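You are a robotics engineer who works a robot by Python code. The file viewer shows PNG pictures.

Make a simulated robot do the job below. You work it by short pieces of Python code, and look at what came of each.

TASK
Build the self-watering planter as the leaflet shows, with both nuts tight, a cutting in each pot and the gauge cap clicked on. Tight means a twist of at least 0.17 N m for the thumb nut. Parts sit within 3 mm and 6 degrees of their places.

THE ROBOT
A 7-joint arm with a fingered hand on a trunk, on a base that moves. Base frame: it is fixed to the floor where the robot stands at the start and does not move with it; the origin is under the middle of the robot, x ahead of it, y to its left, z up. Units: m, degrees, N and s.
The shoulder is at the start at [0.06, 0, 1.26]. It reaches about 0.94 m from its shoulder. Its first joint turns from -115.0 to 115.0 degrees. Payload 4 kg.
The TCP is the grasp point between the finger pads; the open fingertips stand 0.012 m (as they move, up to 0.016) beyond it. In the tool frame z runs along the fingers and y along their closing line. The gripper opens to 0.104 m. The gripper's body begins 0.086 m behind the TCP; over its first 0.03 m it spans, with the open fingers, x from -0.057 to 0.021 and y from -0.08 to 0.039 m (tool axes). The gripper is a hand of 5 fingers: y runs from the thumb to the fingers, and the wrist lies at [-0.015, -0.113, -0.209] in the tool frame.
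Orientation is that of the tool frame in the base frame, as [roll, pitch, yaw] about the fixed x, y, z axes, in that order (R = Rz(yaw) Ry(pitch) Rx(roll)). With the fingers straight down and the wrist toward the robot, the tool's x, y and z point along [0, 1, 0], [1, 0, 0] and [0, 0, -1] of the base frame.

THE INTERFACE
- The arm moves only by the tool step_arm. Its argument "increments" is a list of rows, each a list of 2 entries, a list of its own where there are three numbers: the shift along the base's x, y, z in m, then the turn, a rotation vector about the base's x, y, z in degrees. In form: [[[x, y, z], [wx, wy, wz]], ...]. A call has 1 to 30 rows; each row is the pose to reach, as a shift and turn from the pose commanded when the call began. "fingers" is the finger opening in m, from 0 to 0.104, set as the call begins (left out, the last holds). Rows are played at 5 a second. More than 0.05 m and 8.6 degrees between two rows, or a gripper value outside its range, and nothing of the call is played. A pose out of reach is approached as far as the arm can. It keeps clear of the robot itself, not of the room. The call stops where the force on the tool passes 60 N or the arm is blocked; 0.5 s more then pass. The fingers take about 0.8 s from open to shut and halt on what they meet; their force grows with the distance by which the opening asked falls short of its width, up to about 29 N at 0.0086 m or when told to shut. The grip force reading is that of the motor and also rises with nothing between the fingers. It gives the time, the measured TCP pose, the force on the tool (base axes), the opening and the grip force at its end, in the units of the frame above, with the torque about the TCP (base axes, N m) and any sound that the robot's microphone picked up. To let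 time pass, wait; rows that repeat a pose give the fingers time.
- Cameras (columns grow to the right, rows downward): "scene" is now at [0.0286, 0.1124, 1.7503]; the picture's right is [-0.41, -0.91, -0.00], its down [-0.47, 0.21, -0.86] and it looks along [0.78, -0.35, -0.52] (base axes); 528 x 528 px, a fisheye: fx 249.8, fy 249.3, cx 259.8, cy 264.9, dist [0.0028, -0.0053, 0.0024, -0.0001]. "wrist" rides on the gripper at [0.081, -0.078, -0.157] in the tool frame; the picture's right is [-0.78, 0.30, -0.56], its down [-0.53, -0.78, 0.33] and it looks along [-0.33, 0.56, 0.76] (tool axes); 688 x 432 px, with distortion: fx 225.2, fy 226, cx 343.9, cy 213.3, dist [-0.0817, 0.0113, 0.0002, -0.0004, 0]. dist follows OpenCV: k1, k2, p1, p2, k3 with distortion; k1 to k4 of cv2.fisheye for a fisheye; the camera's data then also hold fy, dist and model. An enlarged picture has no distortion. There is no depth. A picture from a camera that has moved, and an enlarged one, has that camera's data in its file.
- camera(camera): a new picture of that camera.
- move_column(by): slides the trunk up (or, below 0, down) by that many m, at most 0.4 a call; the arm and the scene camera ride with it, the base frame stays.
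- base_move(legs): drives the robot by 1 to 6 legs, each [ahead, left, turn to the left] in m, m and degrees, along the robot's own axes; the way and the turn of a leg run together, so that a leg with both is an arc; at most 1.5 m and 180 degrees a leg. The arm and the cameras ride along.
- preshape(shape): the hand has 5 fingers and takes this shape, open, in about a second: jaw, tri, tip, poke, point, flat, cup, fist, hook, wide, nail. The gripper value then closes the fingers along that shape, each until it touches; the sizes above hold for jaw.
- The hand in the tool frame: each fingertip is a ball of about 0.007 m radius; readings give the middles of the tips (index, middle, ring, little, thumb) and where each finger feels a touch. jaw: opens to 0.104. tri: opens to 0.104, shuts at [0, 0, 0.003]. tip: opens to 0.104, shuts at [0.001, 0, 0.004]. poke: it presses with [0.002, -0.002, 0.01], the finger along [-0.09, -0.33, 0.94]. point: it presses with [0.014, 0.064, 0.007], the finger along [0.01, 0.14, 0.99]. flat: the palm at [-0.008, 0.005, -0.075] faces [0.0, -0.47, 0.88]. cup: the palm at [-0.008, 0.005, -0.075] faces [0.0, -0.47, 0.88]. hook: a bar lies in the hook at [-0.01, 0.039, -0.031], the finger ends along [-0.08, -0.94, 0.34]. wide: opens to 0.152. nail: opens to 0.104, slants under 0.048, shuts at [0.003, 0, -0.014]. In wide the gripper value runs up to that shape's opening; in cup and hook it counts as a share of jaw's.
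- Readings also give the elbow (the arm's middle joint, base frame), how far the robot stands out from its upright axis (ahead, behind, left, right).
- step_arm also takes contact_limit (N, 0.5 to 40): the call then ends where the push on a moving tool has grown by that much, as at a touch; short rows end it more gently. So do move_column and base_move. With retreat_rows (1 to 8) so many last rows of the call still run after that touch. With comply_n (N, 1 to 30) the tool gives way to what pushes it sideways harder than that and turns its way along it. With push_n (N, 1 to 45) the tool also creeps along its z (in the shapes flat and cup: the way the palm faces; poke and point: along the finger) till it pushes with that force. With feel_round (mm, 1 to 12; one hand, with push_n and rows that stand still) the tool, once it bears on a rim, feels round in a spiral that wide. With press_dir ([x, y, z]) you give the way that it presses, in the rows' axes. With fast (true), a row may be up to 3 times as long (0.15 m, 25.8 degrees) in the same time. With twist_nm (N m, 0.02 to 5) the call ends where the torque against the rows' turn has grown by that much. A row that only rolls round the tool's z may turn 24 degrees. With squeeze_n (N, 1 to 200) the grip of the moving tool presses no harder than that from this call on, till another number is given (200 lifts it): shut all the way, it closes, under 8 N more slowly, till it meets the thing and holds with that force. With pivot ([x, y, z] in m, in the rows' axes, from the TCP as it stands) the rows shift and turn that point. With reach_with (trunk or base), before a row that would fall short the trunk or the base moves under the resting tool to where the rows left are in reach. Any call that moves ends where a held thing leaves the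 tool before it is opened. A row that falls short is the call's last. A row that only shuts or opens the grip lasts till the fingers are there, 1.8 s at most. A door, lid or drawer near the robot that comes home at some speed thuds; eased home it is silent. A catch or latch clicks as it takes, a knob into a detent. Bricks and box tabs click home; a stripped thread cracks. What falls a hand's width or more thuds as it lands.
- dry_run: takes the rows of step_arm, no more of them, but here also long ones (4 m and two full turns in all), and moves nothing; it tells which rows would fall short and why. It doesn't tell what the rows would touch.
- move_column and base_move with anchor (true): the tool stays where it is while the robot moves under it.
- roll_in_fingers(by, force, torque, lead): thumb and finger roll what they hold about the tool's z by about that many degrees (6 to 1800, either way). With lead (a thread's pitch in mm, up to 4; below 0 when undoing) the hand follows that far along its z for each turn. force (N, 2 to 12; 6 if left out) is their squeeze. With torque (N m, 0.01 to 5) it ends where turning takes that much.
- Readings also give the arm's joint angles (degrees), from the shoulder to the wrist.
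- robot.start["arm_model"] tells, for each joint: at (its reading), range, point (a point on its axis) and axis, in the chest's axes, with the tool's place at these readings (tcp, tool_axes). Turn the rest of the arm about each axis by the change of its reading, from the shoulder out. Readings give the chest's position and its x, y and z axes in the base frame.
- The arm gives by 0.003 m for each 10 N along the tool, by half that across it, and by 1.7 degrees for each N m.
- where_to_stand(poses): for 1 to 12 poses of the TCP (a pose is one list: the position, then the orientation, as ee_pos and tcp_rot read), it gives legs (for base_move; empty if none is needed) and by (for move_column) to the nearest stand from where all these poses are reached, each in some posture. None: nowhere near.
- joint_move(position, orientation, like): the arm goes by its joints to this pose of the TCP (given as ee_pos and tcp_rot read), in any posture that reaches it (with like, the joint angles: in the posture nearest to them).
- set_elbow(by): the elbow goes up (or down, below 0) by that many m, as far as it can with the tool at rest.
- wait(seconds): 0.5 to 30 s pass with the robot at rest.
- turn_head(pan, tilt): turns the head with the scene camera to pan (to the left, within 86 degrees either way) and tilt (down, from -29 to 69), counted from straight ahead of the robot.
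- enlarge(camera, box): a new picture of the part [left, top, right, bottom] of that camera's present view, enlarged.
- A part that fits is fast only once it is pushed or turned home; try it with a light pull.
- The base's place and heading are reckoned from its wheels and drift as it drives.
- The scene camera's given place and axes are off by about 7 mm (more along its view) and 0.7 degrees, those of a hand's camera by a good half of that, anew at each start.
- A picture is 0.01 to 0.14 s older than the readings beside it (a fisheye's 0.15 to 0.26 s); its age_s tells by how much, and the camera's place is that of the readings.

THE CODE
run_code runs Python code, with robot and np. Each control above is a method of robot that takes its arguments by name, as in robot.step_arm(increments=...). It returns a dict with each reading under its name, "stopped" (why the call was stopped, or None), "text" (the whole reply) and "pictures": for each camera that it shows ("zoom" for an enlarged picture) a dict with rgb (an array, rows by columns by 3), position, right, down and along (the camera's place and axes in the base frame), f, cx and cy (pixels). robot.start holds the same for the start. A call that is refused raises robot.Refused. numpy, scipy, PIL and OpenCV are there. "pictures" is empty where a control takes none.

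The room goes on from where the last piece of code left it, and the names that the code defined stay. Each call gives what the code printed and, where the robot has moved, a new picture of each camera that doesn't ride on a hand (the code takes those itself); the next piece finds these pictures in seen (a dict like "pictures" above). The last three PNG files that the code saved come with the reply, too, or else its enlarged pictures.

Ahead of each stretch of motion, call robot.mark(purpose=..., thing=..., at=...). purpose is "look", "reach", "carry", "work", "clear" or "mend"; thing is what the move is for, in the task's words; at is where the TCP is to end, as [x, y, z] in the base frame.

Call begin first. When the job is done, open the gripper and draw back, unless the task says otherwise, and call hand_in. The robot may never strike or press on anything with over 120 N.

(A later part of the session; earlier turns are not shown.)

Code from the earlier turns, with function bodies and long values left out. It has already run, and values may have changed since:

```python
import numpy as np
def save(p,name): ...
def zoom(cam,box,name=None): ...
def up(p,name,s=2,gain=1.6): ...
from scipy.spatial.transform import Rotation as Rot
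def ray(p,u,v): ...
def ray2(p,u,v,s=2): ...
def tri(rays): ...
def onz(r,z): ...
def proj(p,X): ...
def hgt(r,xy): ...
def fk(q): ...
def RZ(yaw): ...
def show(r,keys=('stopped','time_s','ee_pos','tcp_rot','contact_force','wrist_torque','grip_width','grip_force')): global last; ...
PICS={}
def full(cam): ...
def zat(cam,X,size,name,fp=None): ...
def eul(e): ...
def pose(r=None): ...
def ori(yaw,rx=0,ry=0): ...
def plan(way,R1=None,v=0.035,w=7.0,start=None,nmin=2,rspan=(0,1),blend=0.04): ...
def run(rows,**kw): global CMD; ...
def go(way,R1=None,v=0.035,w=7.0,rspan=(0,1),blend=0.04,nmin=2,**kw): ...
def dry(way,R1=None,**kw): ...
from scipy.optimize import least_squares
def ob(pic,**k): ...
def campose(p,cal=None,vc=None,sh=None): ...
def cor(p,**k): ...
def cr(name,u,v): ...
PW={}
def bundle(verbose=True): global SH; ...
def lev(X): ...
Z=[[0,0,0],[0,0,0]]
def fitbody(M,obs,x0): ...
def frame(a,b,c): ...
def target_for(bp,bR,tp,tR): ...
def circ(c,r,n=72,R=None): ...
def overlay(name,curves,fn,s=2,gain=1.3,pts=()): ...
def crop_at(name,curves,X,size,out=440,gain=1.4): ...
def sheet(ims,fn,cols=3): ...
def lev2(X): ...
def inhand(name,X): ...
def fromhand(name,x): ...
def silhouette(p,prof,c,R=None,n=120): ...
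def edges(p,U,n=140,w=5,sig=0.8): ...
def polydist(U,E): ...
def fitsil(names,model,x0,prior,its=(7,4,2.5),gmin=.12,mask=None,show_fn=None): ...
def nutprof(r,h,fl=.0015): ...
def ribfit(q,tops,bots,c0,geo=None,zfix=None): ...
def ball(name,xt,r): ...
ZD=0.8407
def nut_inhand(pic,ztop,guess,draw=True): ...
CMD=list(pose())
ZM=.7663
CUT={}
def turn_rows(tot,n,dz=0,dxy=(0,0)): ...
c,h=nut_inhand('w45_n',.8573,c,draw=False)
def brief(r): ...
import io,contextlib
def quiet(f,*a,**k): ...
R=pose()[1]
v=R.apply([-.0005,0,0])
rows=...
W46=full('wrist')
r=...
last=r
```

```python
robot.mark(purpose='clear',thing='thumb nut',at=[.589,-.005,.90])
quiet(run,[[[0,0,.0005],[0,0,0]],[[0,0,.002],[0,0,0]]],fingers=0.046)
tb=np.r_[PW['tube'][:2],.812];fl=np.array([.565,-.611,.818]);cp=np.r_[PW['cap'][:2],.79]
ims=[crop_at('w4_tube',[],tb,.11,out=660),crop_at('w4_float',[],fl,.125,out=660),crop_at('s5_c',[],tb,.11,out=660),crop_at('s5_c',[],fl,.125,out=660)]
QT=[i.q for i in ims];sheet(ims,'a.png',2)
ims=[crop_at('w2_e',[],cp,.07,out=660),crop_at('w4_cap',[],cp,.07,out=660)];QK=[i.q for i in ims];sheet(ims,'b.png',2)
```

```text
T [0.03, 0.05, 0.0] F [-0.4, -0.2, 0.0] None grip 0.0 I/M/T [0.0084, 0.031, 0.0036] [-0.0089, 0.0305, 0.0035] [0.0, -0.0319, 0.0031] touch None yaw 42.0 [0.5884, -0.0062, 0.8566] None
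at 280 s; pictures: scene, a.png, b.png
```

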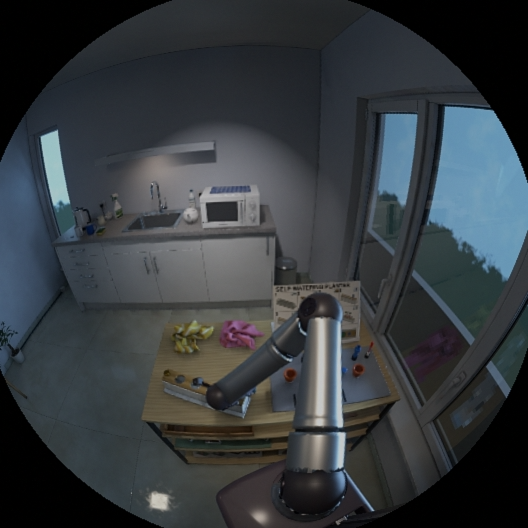

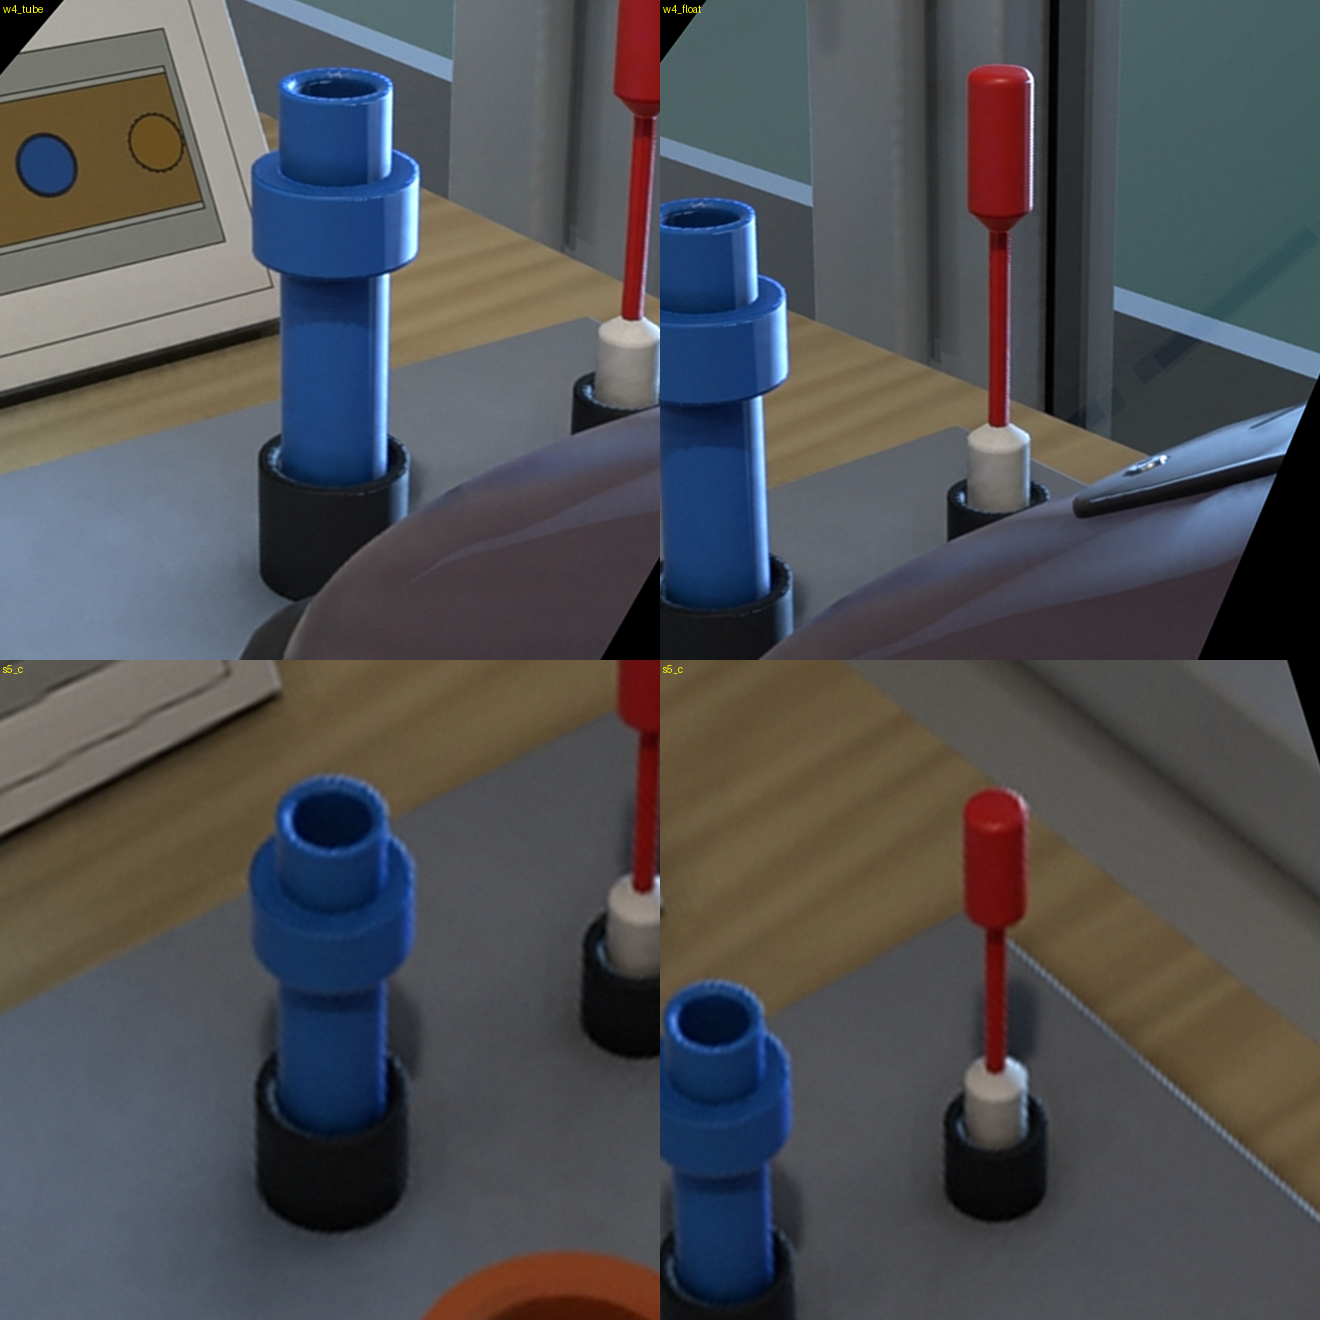

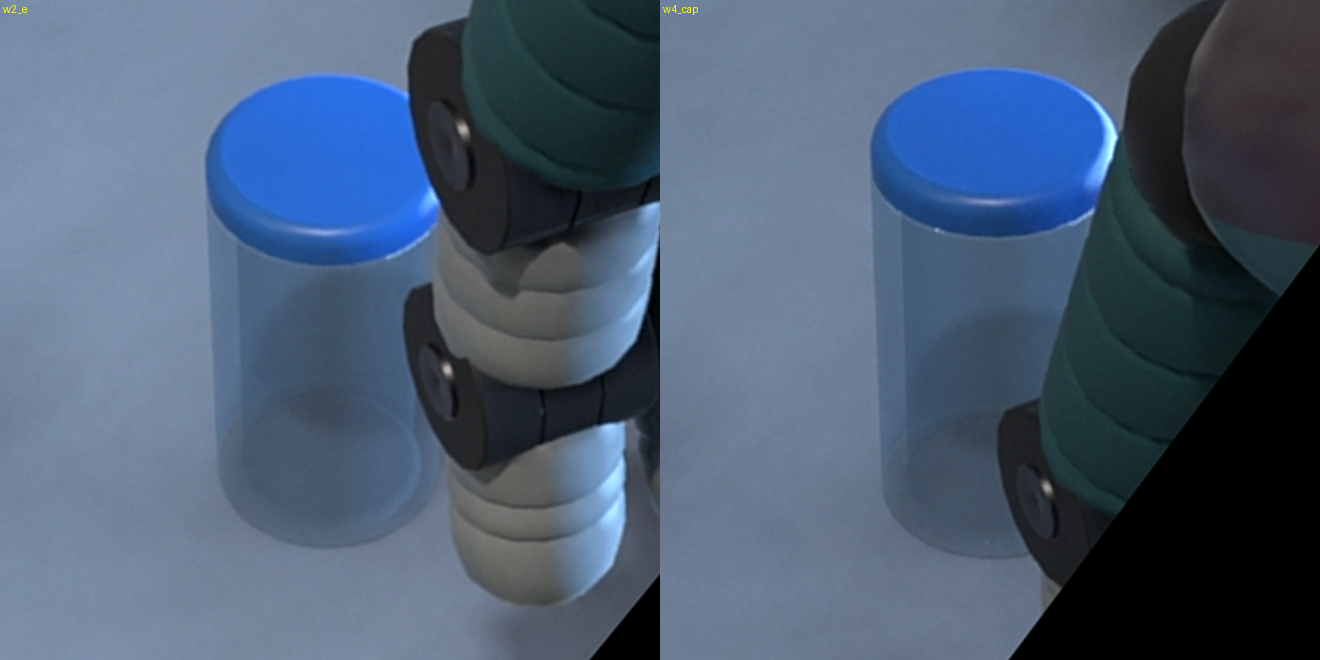

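```python
TB,e=tri([ray(QT[0],336,88),ray(QT[2],332,162)]);print('tube top',TB,e,PW['tube'])
print({k:round(float(hgt(ray(QT[0],*v),TB)[2]),4) for k,v in dict(ctop=(335,171),cbot=(335,249),hold=(334,459)).items()},'base',onz(ray(QT[2],332,513),ZM))
FL,e=tri([ray(QT[1],341,73),ray(QT[3],336,149)]);print('float top',FL,e,'base',onz(ray(QT[3],335,521),ZM))
print({k:round(float(hgt(ray(QT[1],*v),FL)[2]),4) for k,v in dict(kbot=(340,211),btop=(338,440),hold=(338,497)).items()})
CP=onz(ray(QK[0],329,463),ZM);print('cap base',CP,'top',hgt(ray(QK[0],329,150),CP),hgt(ray(QK[1],335,133),CP),PW['cap'])
print('cap dia',np.linalg.norm(onz(ray(QK[0],217,463),ZM)-CP)*2,'inner',np.linalg.norm(onz(ray(QK[0],241,463),ZM)-CP)*2)
gh=onz(cr('w43_n',311,128),ZD);print('gauge hole',gh,np.linalg.norm(onz(cr('w43_n',224,120),ZD)-onz(cr('w43_n',398,136),ZD)))
for yaw in(40,55,68):
    R=ori(yaw);print(yaw,{k:np.round(R.inv().apply(v-[TB[0],TB[1],.835])*1e3) for k,v in dict(fl=FL,cut3=CUT['cut3']+[0,0,.12],pot3=np.array([.505,-.491,.82]),leafR=np.array([.655,-.64,.766])).items()})
```

```text
tube top [ 0.5857 -0.5481  0.8545] [0.0003567496076611561, 0.00035674960766108184] [ 0.5877 -0.5497  0.8537]
{'ctop': 0.8408, 'cbot': 0.8274, 'hold': 0.789} base [ 0.587  -0.5495  0.7663]
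float top [ 0.5622 -0.6093  0.8681] [0.0003629341774213703, 0.0003629341774213505] base [ 0.5633 -0.6101  0.7663]
{'kbot': 0.8423, 'btop': 0.7964, 'hold': 0.7844}
cap base [ 0.5384 -0.4391  0.7663] top [ 0.5384 -0.4391  0.8144] [ 0.5379 -0.4396  0.8141] [ 0.5371 -0.438   0.8151]
cap dia 0.025200165768876917 inner 0.019800130246974808
gauge hole [0.6208 0.0345 0.8407] 0.019864503075813413
40 {'fl': array([-57.,  32., -33.]), 'cut3': array([122., -47., -51.]), 'pot3': array([-25., -96.,  15.]), 'leafR': array([ -6., 115.,  69.])}
55 {'fl': array([-64.,  16., -33.]), 'cut3': array([130., -14., -51.]), 'pot3': array([  1., -99.,  15.]), 'leafR': array([-36., 109.,  69.])}
68 {'fl': array([-66.,   1., -33.]), 'cut3': array([129.,  16., -51.]), 'pot3': array([ 23., -96.,  15.]), 'leafR': array([-59.,  99.,  69.])}
at 280 s; pictures: none, as the robot has not moved
```

```python
TB=np.array([.5866,-.549,.8545]);R5=ori(52)
g=np.r_[TB[:2],.8392]
way=[CMD[0]+[0,0,.07],[.545,-.30,.935],g+[-.005,.01,.085],g+[0,0,.03],g]
rows=plan(way,R5,v=.036,blend=.05,rspan=(.1,.8));rows+=[rows[-1]];print(len(rows),robot.dry_run(increments=rows)['text'].split('\n')[0])
robot.mark(purpose='reach',thing='gauge tube',at=[float(v) for v in g])
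run(rows)
W47=full('wrist');S47=full('scene');zat('wrist',TB-[0,0,.03],0.12,'w47_t',W47)
zat('scene',[.765,.21,.84],0.16,'s47_L',S47);zat('scene',[.63,.04,.84],0.17,'s47_R',S47)
def tubecurves(top,R=None,n=36):
    R=R or Rot.identity()
    return [np.vstack([circ(top+R.apply([0,0,-h]),r,n,R) for r,h in ((.00915,0),(.0137,.0137),(.0137,.0271))]),np.vstack([circ(top+R.apply([0,0,-h]),r,n,R) for r,h in((.009,.0655),(.009,.0882))])]
im=crop_at('w47_t',tubecurves(TB),TB-[0,0,.035],.085,out=800,gain=1.8);Q47=im.q;im.save('a.png');up(W47,'b.png',2,1.3)
```

```text
25 every row is in reach
time_s: 285.5
ee_pos: [0.5846, -0.5511, 0.8381]
tcp_rot: [-179.9, -0.2, 51.9]
contact_force: [-0.3, -0.2, 0.0]
wrist_torque: [-0.01, 0.01, -0.02]
grip_width: 0.0473
grip_force: 0.1
shape: tri
fingertips: [[0.0084, 0.031, 0.0036], [-0.0089, 0.0305, 0.0035], [-0.0249, -0.0073, -0.0552], [-0.0371, -0.0077, -0.0627], [-0.0006, -0.0315, 0.0032]]
joint angles: [79.9, 81.8, 46.6, 62.2, 109.1, -21.4, -162.1]
elbow: [0.231, -0.3399, 1.2375]
joints allow a turn about the tool's z of: [0.0, 0.0]
trunk travel left (down, up): [-0.766, 0.224]
robot x, y, heading: [0.1083, 0.0011, -0.1]
stands out: [0.529, 0.276, 0.276, 0.613]
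chest position: [0.112, -0.0024, 1.1858]
chest axes: [[1.0, -0.001, -0.0009], [0.001, 1.0, 0.0015], [0.0009, -0.0015, 1.0]]
head pan, tilt: [-23.9, 31.1]
cmd-meas [2.  2.1 1.1] [-0.2191  0.0445  0.0998]
at 286 s; pictures: scene, a.png, b.png
```

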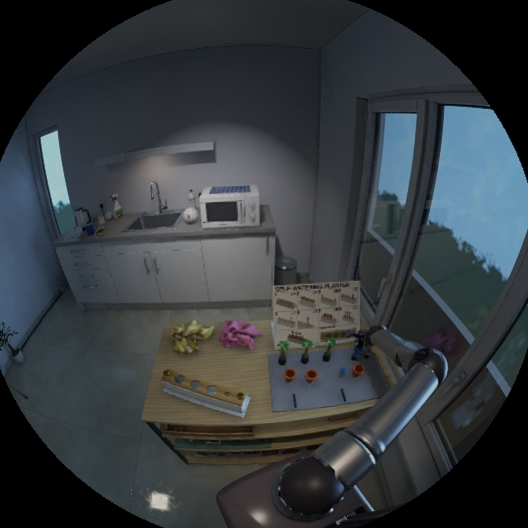

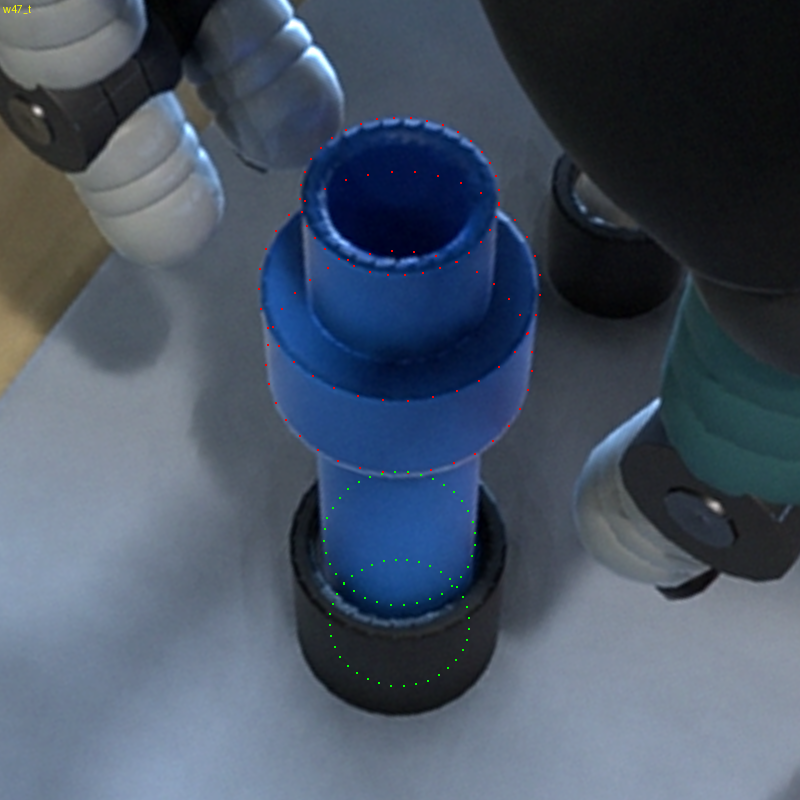

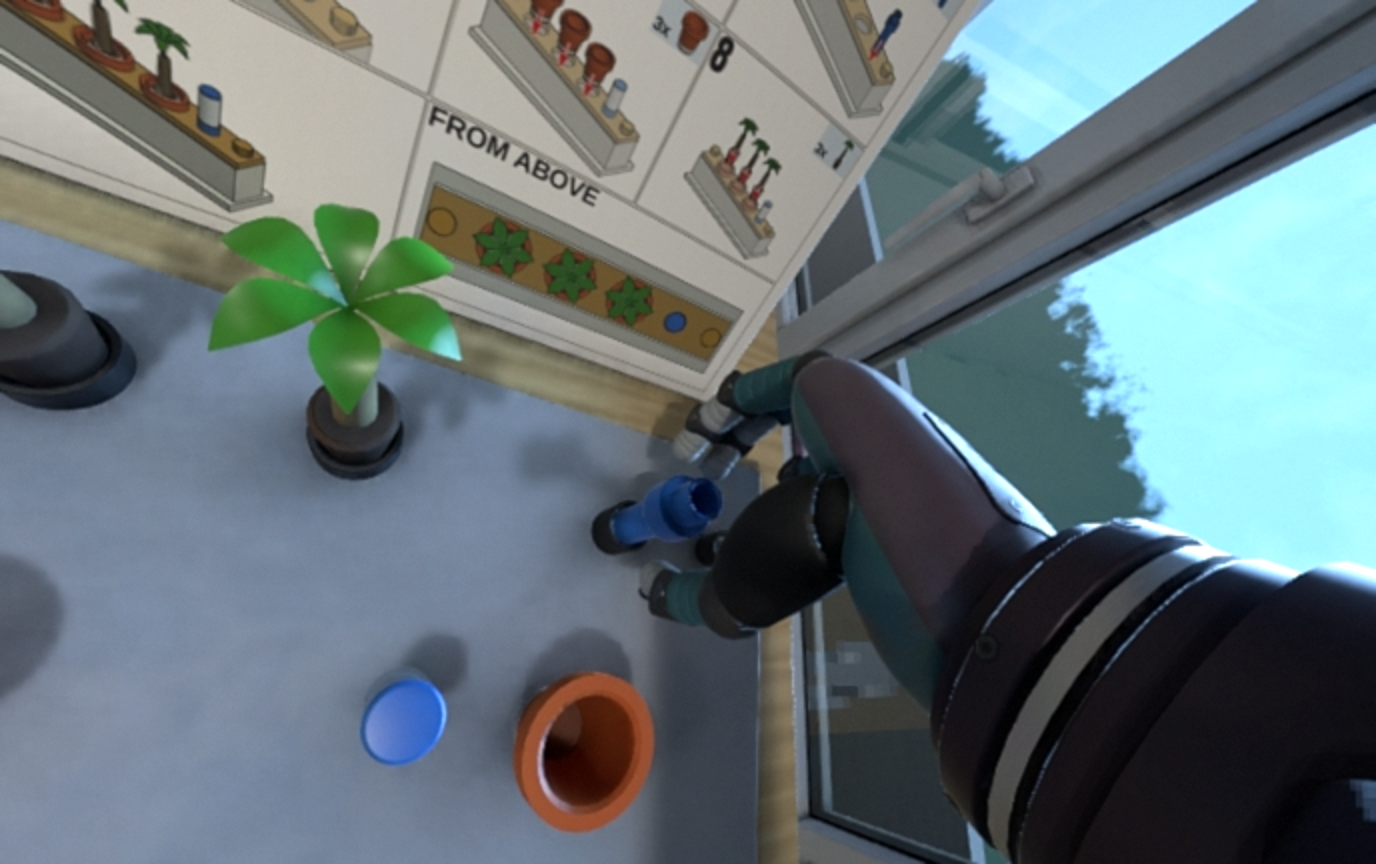

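```python
zat('wrist',[.505,-.491,.81],0.08,'w47_pot3',W47);zat('wrist',[.538,-.439,.80],0.06,'w47_cap',W47);zat('wrist',[.649,-.434,.84],0.12,'w47_cut3',W47)
d=[[.0016,.0017,.0005],[0,0,0]]
run([d]*2)
print(inhand('w47_t',TB)*1e3, pose()[1].inv().apply(TB-pose()[0])*1e3)
quiet(run,[Z],fingers=0.0,squeeze_n=10)
W48=full('wrist');zat('wrist',TB-[0,0,.03],0.12,'w48_t',W48)
im=crop_at('w48_t',tubecurves(TB),TB-[0,0,.035],.085,out=800,gain=1.8);Q48=im.q;im.save('a.png')
up(PICS['s47_R'],'b.png',2,1.3);up(PICS['s47_L'],'c.png',2,1.3)
```

```text
time_s: 286.2
ee_pos: [0.5854, -0.5466, 0.8384]
tcp_rot: [-179.9, -0.2, 51.9]
contact_force: [0.0, -0.1, 1.1]
wrist_torque: [0.03, 0.02, 0.0]
grip_width: 0.0473
grip_force: 0.0
shape: tri
fingertips: [[0.0084, 0.031, 0.0036], [-0.0089, 0.0305, 0.0035], [-0.0249, -0.0073, -0.0552], [-0.0371, -0.0077, -0.0627], [-0.0006, -0.0315, 0.0032]]
joint angles: [79.3, 81.2, 45.2, 62.6, 110.1, -20.6, -161.7]
elbow: [0.2345, -0.3402, 1.2416]
joints allow a turn about the tool's z of: [0.0, 0.0]
trunk travel left (down, up): [-0.766, 0.224]
robot x, y, heading: [0.1083, 0.0011, -0.1]
stands out: [0.53, 0.276, 0.276, 0.61]
chest position: [0.1102, -0.0017, 1.186]
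chest axes: [[1.0, -0.0011, -0.001], [0.0011, 1.0, 0.0015], [0.0009, -0.0015, 1.0]]
head pan, tilt: [-23.9, 31.1]
cmd-meas [ 2.8 -0.7  1.3] [-0.2191  0.0445  0.0998]
[  2.9439   0.2495 -16.3903] [ -1.092    2.3971 -16.1081]
T [0.02, -0.01, 0.0] F [0.9, 0.2, -0.1] [0.01, 0.01, 0.17] grip 9.9 I/M/T [0.0098, 0.0148, 0.0042] [-0.0087, 0.0135, 0.0041] [-0.0004, -0.0198, 0.0034] touch [[0.0064, 0.0094, 0.0042], [-0.0063, 0.0095, 0.0039], None, None, [0.0005, -0.0145, 0.0027]] yaw 51.9 [0.5854, -0.5466, 0.8389] None
at 288 s; pictures: scene, a.png, b.png, c.png
```

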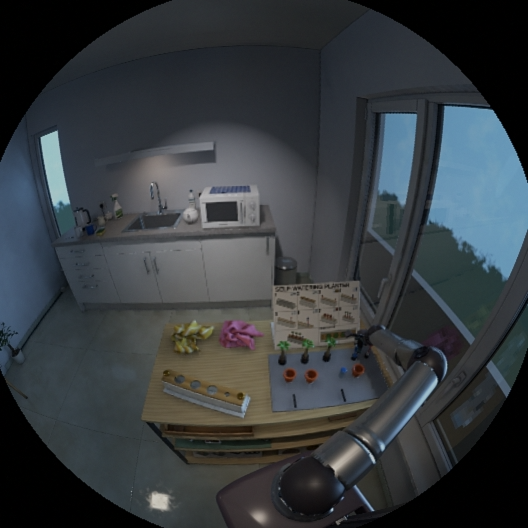

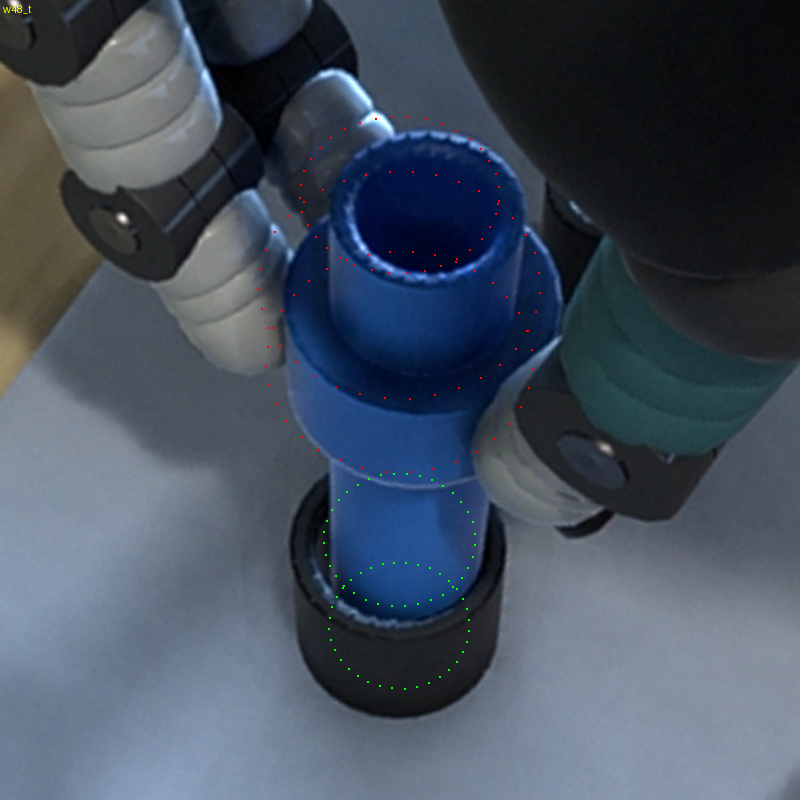

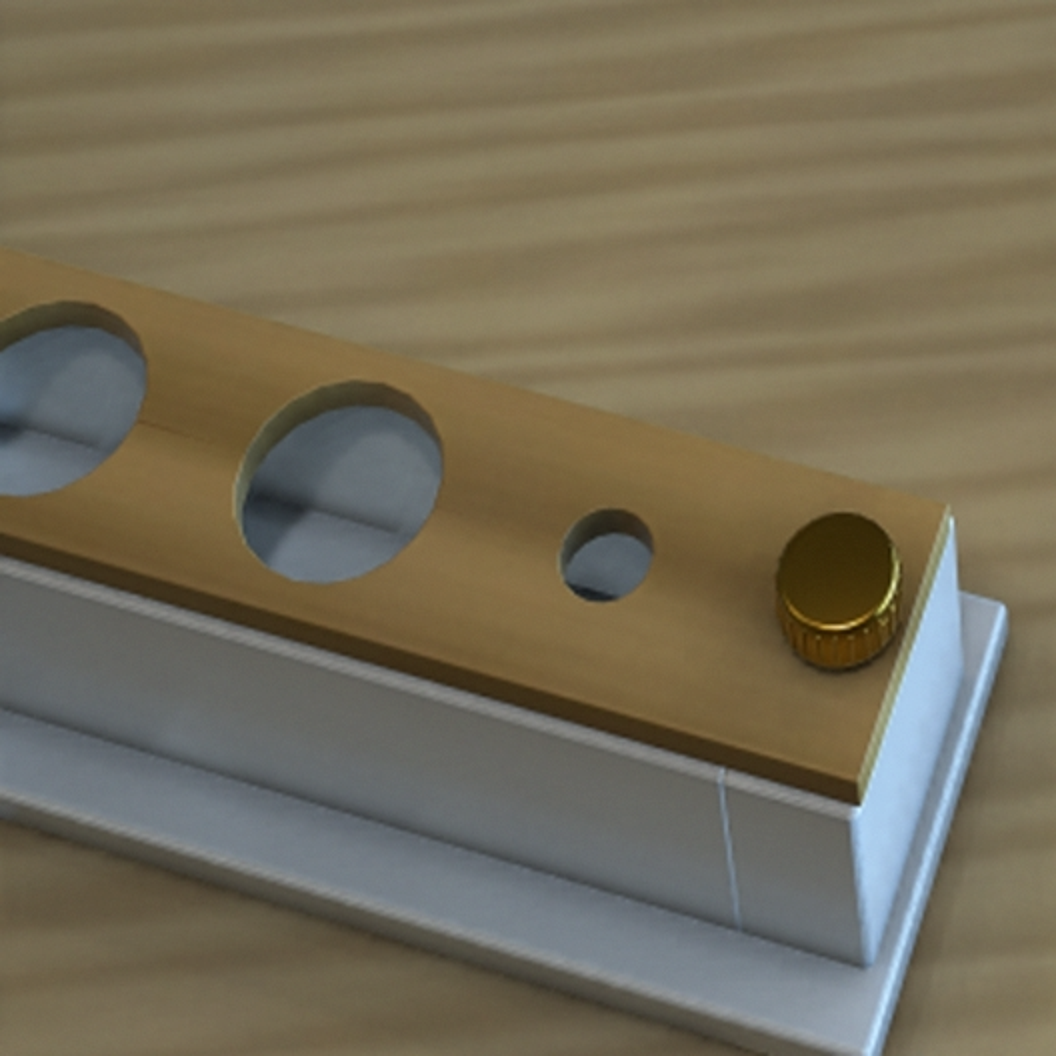

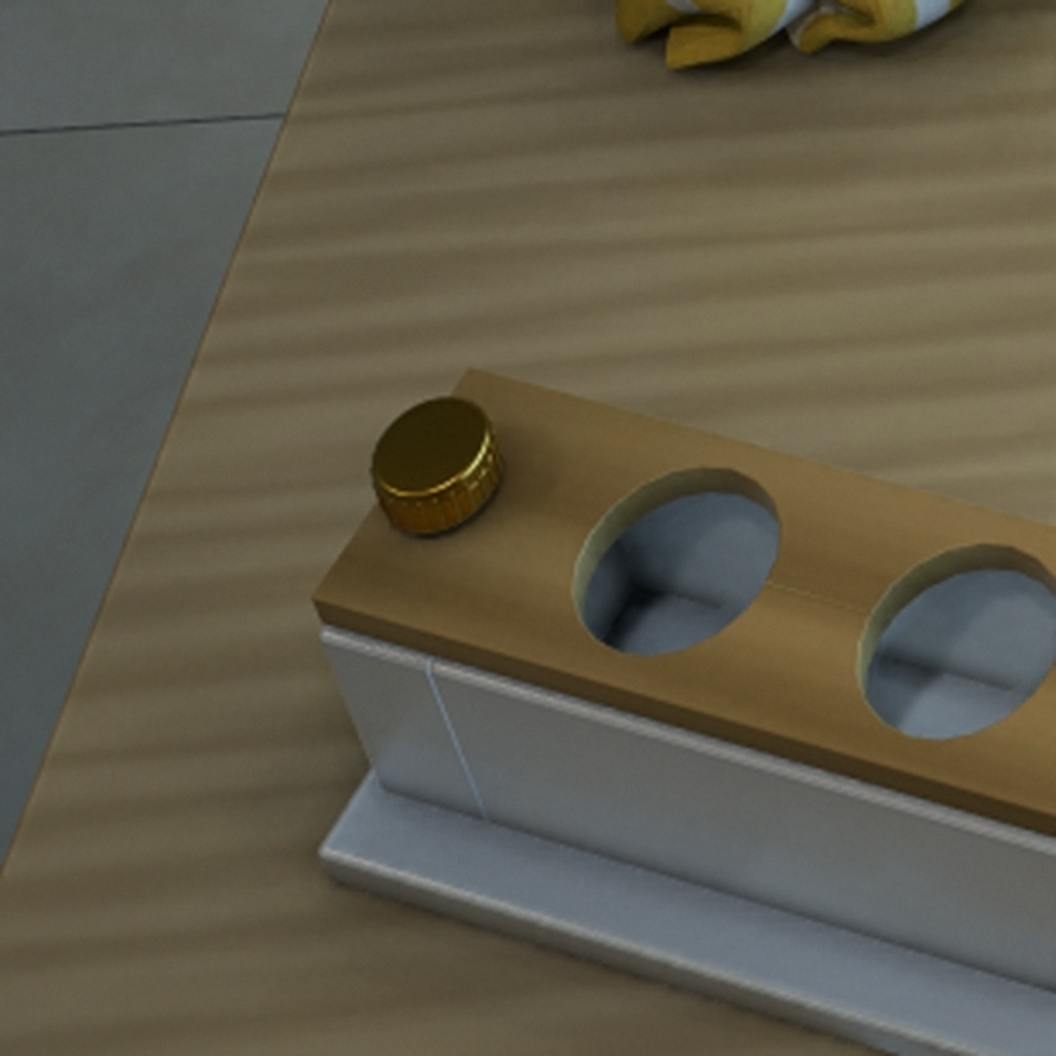

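```python
GH=onz(cr('s47_R',606,555),ZD);print(GH)
R6=ori(70);p=pose()[0];t=np.r_[GH[:2],.936]
way=[CMD[0]+[-.001,0,.06],CMD[0]+[-.015,.02,.115],[.545,-.30,.955],t+[-.005,-.02,.018],t]
rows=plan(way,R6,v=.034,blend=.04,rspan=(.15,.9));rows+=[rows[-1]];print(len(rows),robot.dry_run(increments=rows[:30])['text'].split('\n')[0],[np.round(np.array(r[0])*1e3) for r in rows[:8]])
robot.mark(purpose='carry',thing='gauge tube',at=[float(t[0]),float(t[1]),.853])
run(rows[:30])
W49=full('wrist');S49=full('scene')
zat('wrist',pose()[0]-[0,0,.045],0.13,'w49_t',W49);zat('scene',pose()[0]-[0,0,.045],0.16,'s49_t',S49)
top=fromhand('w49_t',np.array([0,-.001,-.0157]))
im=crop_at('w49_t',tubecurves(top)+[circ(GH,.01,36)],top-[0,0,.055],.10,out=900,gain=1.6);Q49=im.q;im.save('a.png');up(PICS['s49_t'],'b.png',2,1.3)
```

```text
[0.6214 0.034  0.8407]
27 every row is in reach [array([-0.,  0.,  5.]), array([-0.,  0., 16.]), array([-1.,  0., 33.]), array([-2.,  2., 56.]), array([-7.,  9., 84.]), array([-15.,  28., 108.]), array([-20.,  58., 115.]), array([-24.,  90., 115.])]
time_s: 294.7
ee_pos: [0.6191, 0.0353, 0.9353]
tcp_rot: [-179.9, 0.0, 70.0]
contact_force: [0.7, -0.3, 0.3]
wrist_torque: [0.0, 0.03, -0.02]
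grip_width: 0.0181
grip_force: 10.2
shape: tri
fingertips: [[0.0098, 0.0148, 0.0042], [-0.0074, 0.0135, 0.0041], [-0.0249, -0.0046, -0.0658], [-0.0366, -0.0066, -0.0692], [0.0018, -0.0201, 0.003]]
touch: [[0.006, 0.0102, 0.0041], [-0.006, 0.0101, 0.004], -, -, [0.0011, -0.0151, 0.0033]]
joint angles: [37.9, 56.7, 57.8, 121.1, 62.3, -55.7, -64.3]
elbow: [0.3986, -0.1784, 1.3808]
joints allow a turn about the tool's z of: [320.0, -240.0]
trunk travel left (down, up): [-0.766, 0.224]
robot x, y, heading: [0.1083, 0.0011, -0.1]
stands out: [0.56, 0.276, 0.276, 0.276]
chest position: [0.1117, 0.0011, 1.1876]
chest axes: [[1.0, -0.001, -0.0015], [0.001, 1.0, -0.0002], [0.0015, 0.0002, 1.0]]
head pan, tilt: [-23.9, 31.1]
cmd-meas [ 2.268  -1.2789  0.7   ] [-0.0342 -0.094   0.    ]
at 295 s; pictures: scene, a.png, b.png
```

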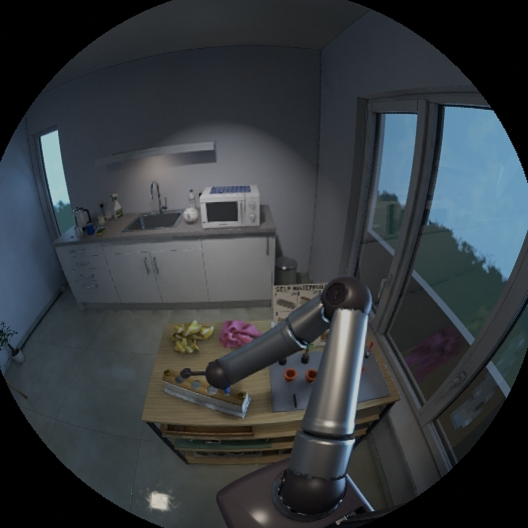

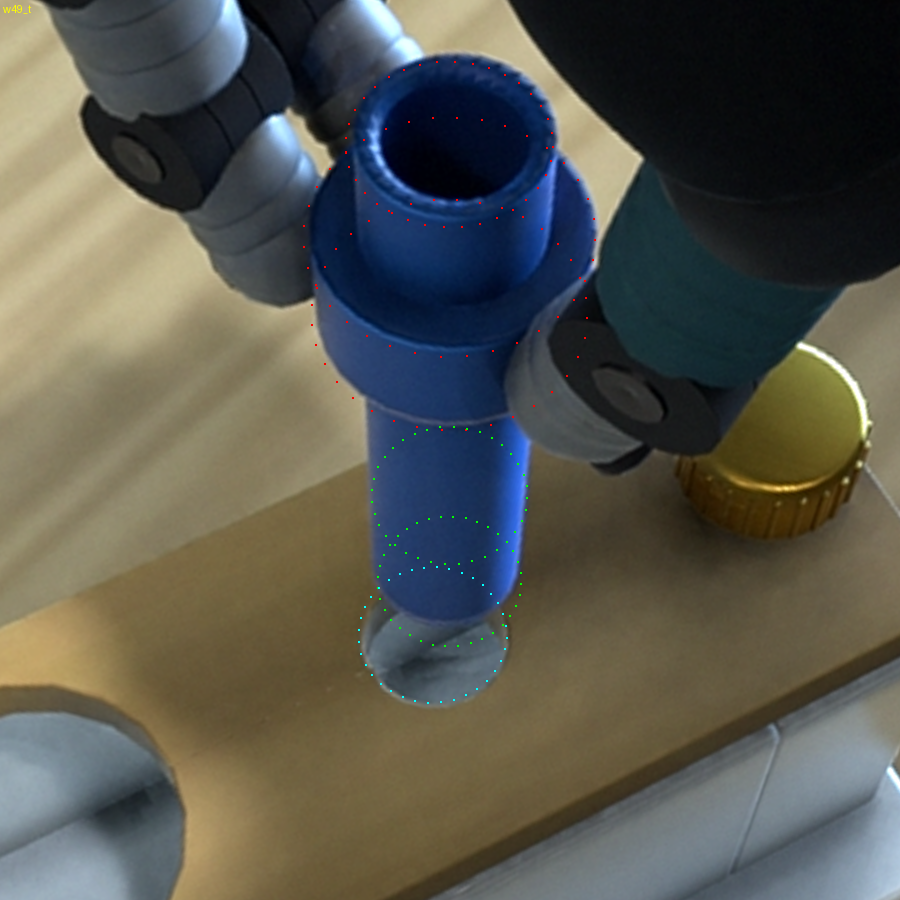

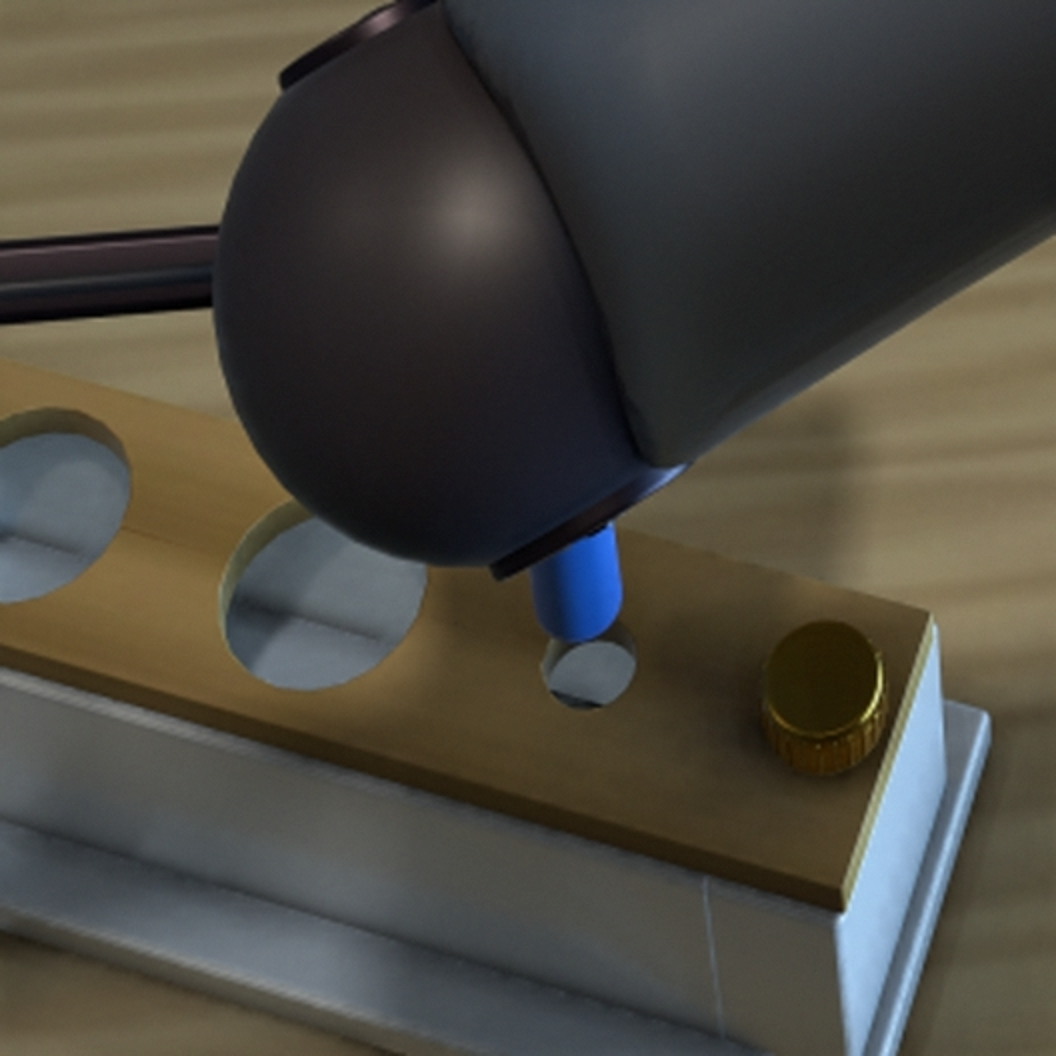

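```python
def half(p):  # camera dict for coordinates read off a 2x picture
    q=cor(p);q=dict(q);q['f']=p['f']*2;q['cx']=(p['cx']+.5)*2-.5;q['cy']=(p['cy']+.5)*2-.5;return q
def fitpts(obs,model,x0,prior):
    """obs: (camera, part, [points]); model(x)->(parts,c,R); each point lies on that part's outline"""
    x0=np.array(x0,float);prior=np.array(prior,float)
    def f(x):
        parts,c,R=model(x);out=[]
        for q,part,pts in obs:
            s=np.linalg.norm(c-q['position'])/q['f']
            out+=list(polydist(silhouette(q,parts[part],c,R),np.array(pts,float))*s/max(.00015,1.3*s))
        return np.r_[out,(x-x0)/prior]
    s=least_squares(f,x0,x_scale=prior*.2,loss='soft_l1',diff_step=None);sd=np.sqrt(np.diag(np.linalg.inv(s.jac.T@s.jac)))
    print('res',np.round(s.fun[:-len(x0)],1));return s.x,sd
def tubemodel(x):
    L,ch=x[5],x[6]
    return dict(top=[(.00915,0),(.00915,-.0005)],ctop=[(.0137,-.0137),(.0137,-.0139)],collar=[(.0137,-.0137),(.0137,-.0271)],low=[(.009,-.028),(.009,-L+ch),(.009-ch,-L)]),x[:3],Rot.from_rotvec([x[3],x[4],0])
qs=half(PICS['s49_t'])
obs=[(Q49,'top',[(456,53),(353,135),(557,140),(456,216)]),(Q49,'ctop',[(452,347),(310,235),(595,235)]),(Q49,'collar',[(450,423),(316,310)]),(Q49,'low',[(367,410),(374,575),(529,450),(518,570),(446,623),(400,609),(495,607)]),(qs,'low',[(532,585),(622,585),(615,530),(580,641)])]
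x,sd=fitpts(obs,tubemodel,np.r_[top,0,0,.0882,.001],[.003,.003,.001,.05,.05,.001,.001]);Rn=Rot.from_rotvec([x[3],x[4],0])
print(x[:3],np.degrees(x[3:5]),x[5:],sd*1e3);bot=x[:3]+Rn.apply([0,0,-x[5]])
hw=onz(ray(Q49,434,639),ZD);hs=onz(cr('s49_t',588,665),ZD);print('bottom',bot,'hole',hw,hs)
```

```text
res [-0.2 -0.3 -0.7 -1.5  0.4 -0.7 -1.8  1.5 -0.8 -0.5  0.8  0.2  0.2 -0.1  0.2  0.3 -0.7  0.4 -0.5 -3. ]
[0.6184 0.0338 0.9503] [ 0.815  -0.3981] [0.086  0.0032] [0.2516 0.5041 0.6934 7.5475 3.938  2.7546 2.7546]
bottom [0.619  0.035  0.8643] hole [0.6209 0.0346 0.8407] [0.6209 0.0346 0.8407]
at 295 s; pictures: none, as the robot has not moved
```

```python
def descend(dxy,rv,dz,step=.005,slow=.006,n0=3,**kw):
    zs=[];z=0
    while z<dz-1e-6:
        z=min(dz,z+(step if dz-z>slow+step else .0015)*(0.5 if not zs else 1));zs.append(z)
    assert len(zs)<=30,len(zs)
    rows=[[[float(dxy[0]*min(1,(i+1)/n0)),float(dxy[1]*min(1,(i+1)/n0)),float(-z)],[float(v*min(1,(i+1)/n0)) for v in rv]] for i,z in enumerate(zs)]
    return run(rows,**kw)
tp,tR=target_for(bot,Rn,np.r_[hw[:2],bot[2]],Rot.identity());d=tp-CMD[0];rv=(tR*CMD[1].inv()).as_rotvec(degrees=True);print(d*1e3,rv)
descend(d[:2]-[.0005,-.0003],rv,.0845,contact_limit=3)
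W50=full('wrist');S50=full('scene')
up(zat('wrist',np.r_[hw[:2],.85],0.09,'w50_t',W50),'a.png',2,1.5)
```

```text
[ 2.385   0.625  -0.0136] [-0.815   0.3981  0.    ]
time_s: 299.5
ee_pos: [0.6216, 0.0348, 0.854]
tcp_rot: [-179.7, 0.8, 70.1]
contact_force: [1.6, -0.6, 0.3]
wrist_torque: [-0.02, -0.03, -0.02]
grip_width: 0.0158
grip_force: 10.1
shape: tri
fingertips: [[0.009, 0.0133, 0.0043], [-0.0091, 0.014, 0.004], [-0.0249, -0.0046, -0.0658], [-0.0382, -0.0055, -0.0692], [0.0005, -0.0169, 0.0028]]
touch: [[0.0069, 0.0086, 0.0037], [-0.0072, 0.0088, 0.0039], -, -, [0.0009, -0.015, 0.0014]]
joint angles: [33.2, 69.2, 49.5, 116.9, 49.0, -58.5, -57.4]
elbow: [0.4411, -0.1823, 1.3099]
joints allow a turn about the tool's z of: [320.0, -240.0]
trunk travel left (down, up): [-0.767, 0.223]
robot x, y, heading: [0.1083, 0.0011, -0.1]
stands out: [0.561, 0.276, 0.276, 0.276]
chest position: [0.1121, 0.0011, 1.1878]
chest axes: [[1.0, -0.001, -0.0018], [0.001, 1.0, -0.0002], [0.0018, 0.0002, 1.0]]
head pan, tilt: [-23.9, 31.1]
stopped in row 21: the force on the tool changed by as much as was asked; the commanded pose now lies on the row's line, as far along as the tool got
cmd-meas [0. 0. 0.] [0. 0. 0.]
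at 299 s; pictures: scene, a.png
```

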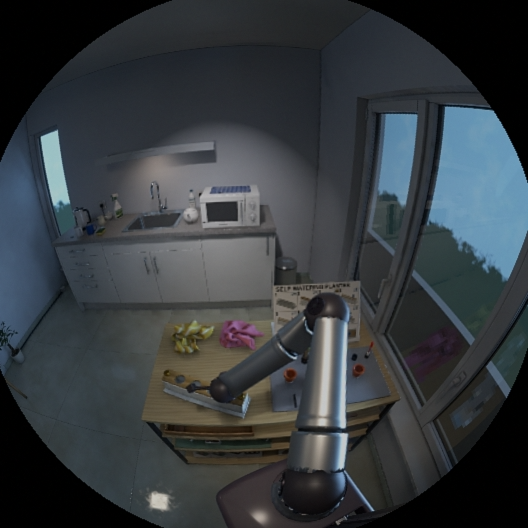

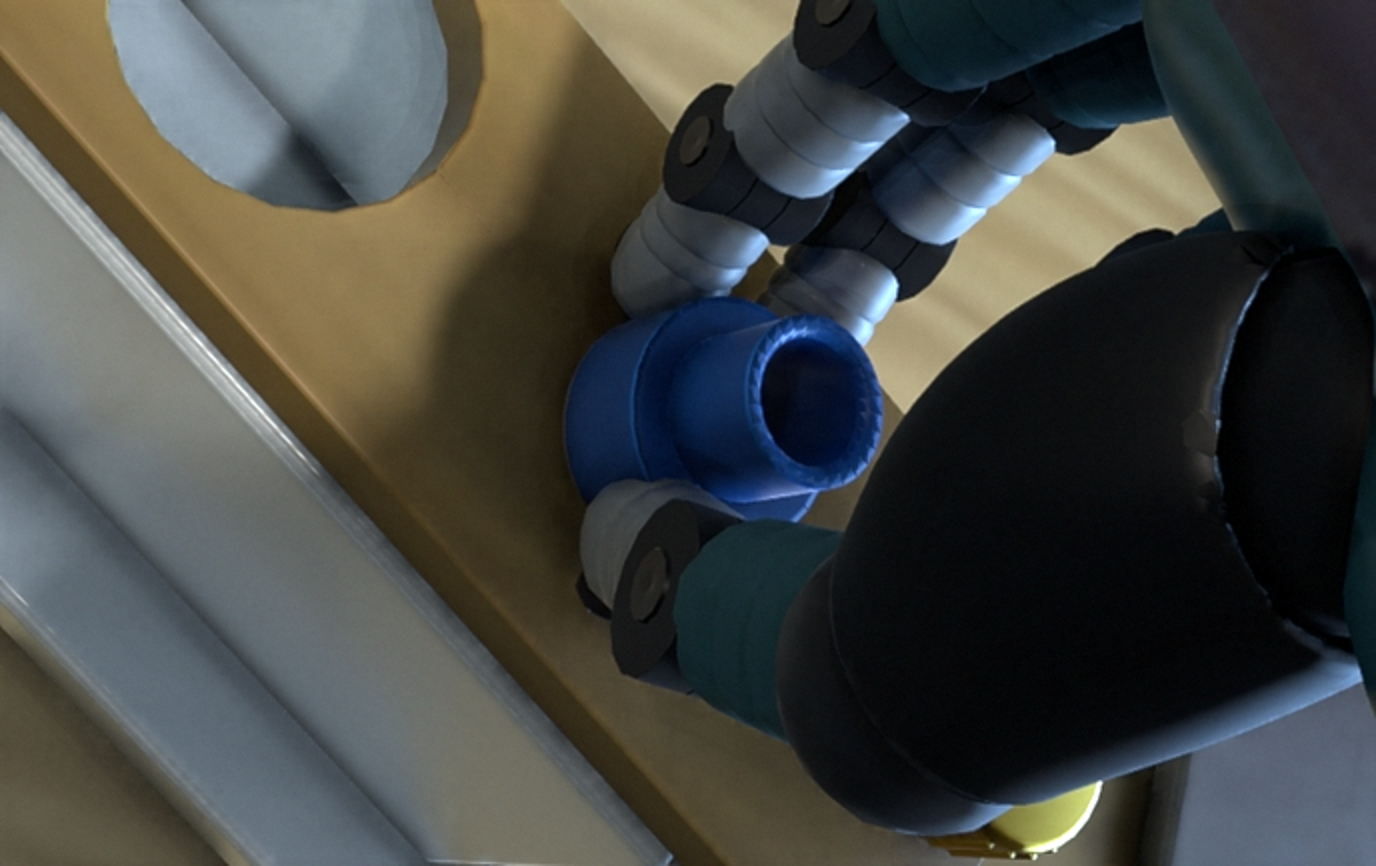

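```python
robot.mark(purpose='work',thing='gauge tube',at=[.6216,.0348,.853])
run([Z]*5,push_n=8,squeeze_n=14)
W51=full('wrist');zat('wrist',np.r_[hw[:2],.85],0.07,'w51_t',W51)
top=np.r_[hw[:2],ZD+.0271]
im=crop_at('w51_t',tubecurves(top)[:1],top-[0,0,.015],.05,out=900,gain=2);Q51=im.q;im.save('a.png')
```

```text
time_s: 300.6
ee_pos: [0.6212, 0.0335, 0.8549]
tcp_rot: [-179.9, 0.7, 70.2]
contact_force: [0.6, 0.4, 9.2]
mean force: [1.37, 0.02, 6.55]
wrist_torque: [0.04, -0.12, 0.01]
grip_width: 0.015
grip_force: 14.0
shape: tri
fingertips: [[0.009, 0.0111, 0.0029], [-0.0086, 0.0133, 0.0045], [-0.0249, -0.0046, -0.0658], [-0.0382, -0.0055, -0.0692], [0.0013, -0.0181, 0.0029]]
touch: [[0.0076, 0.0097, 0.0074], [-0.0068, 0.0091, 0.0032], -, -, [0.0006, -0.0158, 0.0025]]
joint angles: [33.1, 69.4, 49.3, 116.8, 48.6, -58.6, -57.1]
elbow: [0.4436, -0.1796, 1.31]
joints allow a turn about the tool's z of: [320.0, -240.0]
trunk travel left (down, up): [-0.767, 0.223]
robot x, y, heading: [0.1083, 0.0011, -0.1]
stands out: [0.562, 0.276, 0.276, 0.276]
chest position: [0.1114, 0.001, 1.188]
chest axes: [[1.0, -0.001, -0.0012], [0.001, 1.0, -0.0002], [0.0012, 0.0002, 1.0]]
head pan, tilt: [-23.9, 31.1]
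cmd-meas [0. 0. 0.] [0. 0. 0.]
at 301 s; pictures: scene, a.png
```

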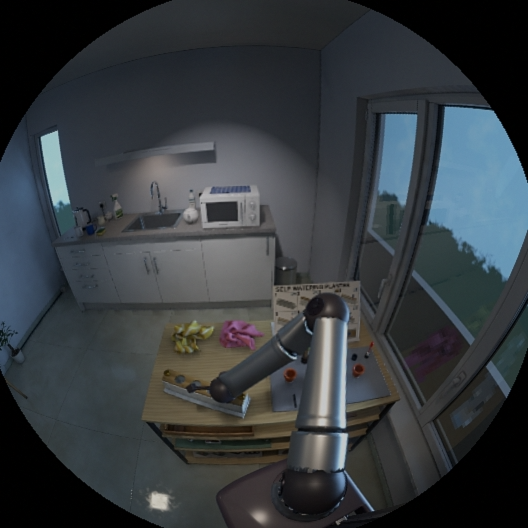

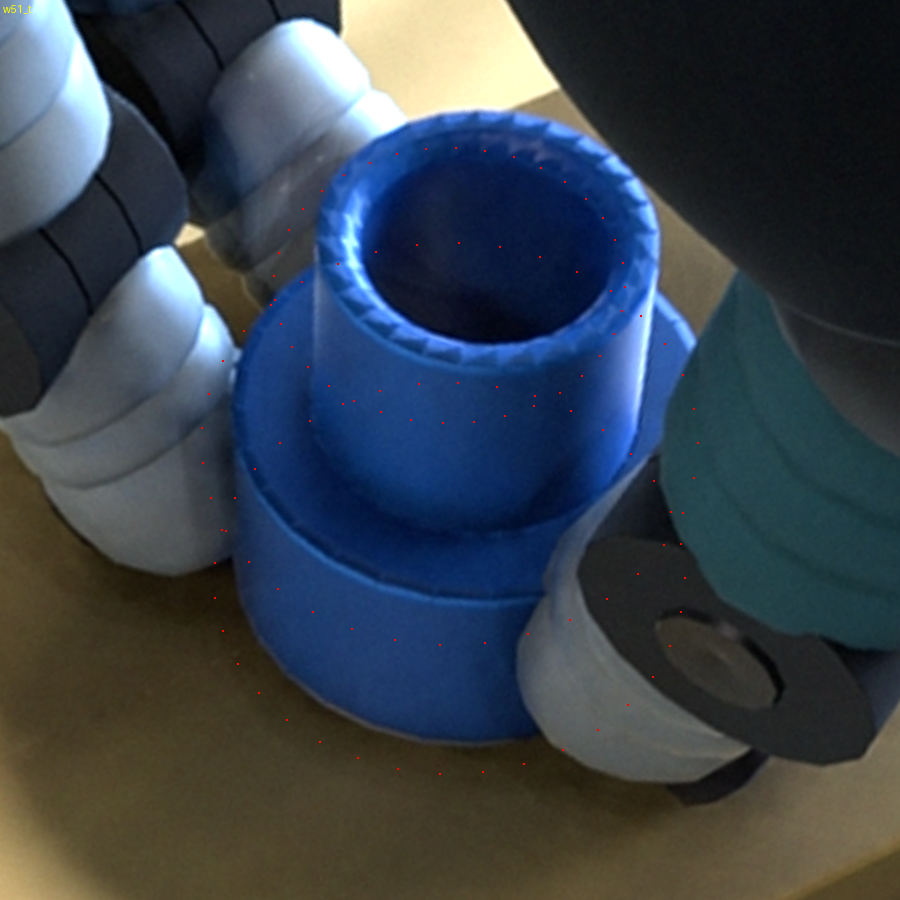

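```python
robot.mark(purpose='clear',thing='gauge tube',at=[.621,.034,.90])
quiet(run,[[[0,0,.001],[0,0,0]],[[0,0,.003],[0,0,0]]],fingers=0.046)
W52=full('wrist');zat('wrist',np.r_[hw[:2],.845]+[.01,.012,0],0.13,'w52_t',W52);zat('wrist',np.r_[hw[:2],.85],0.06,'w52_u',W52)
im=crop_at('w52_u',tubecurves(top)[:1],top-[0,0,.015],.05,out=900,gain=2);Q52=im.q;im.save('a.png');up(PICS['w52_t'],'b.png',2,1.4)
```

```text
T [-0.03, -0.06, 0.01] F [-0.6, 0.9, 1.2] None grip 0.0 I/M/T [0.0087, 0.0334, 0.0033] [-0.0085, 0.0322, 0.0046] [0.0013, -0.0321, 0.0033] touch [[0.0132, 0.0352, 0.0111], None, None, None, None] yaw 70.2 [0.6198, 0.0338, 0.8546] None
at 303 s; pictures: scene, a.png, b.png
```

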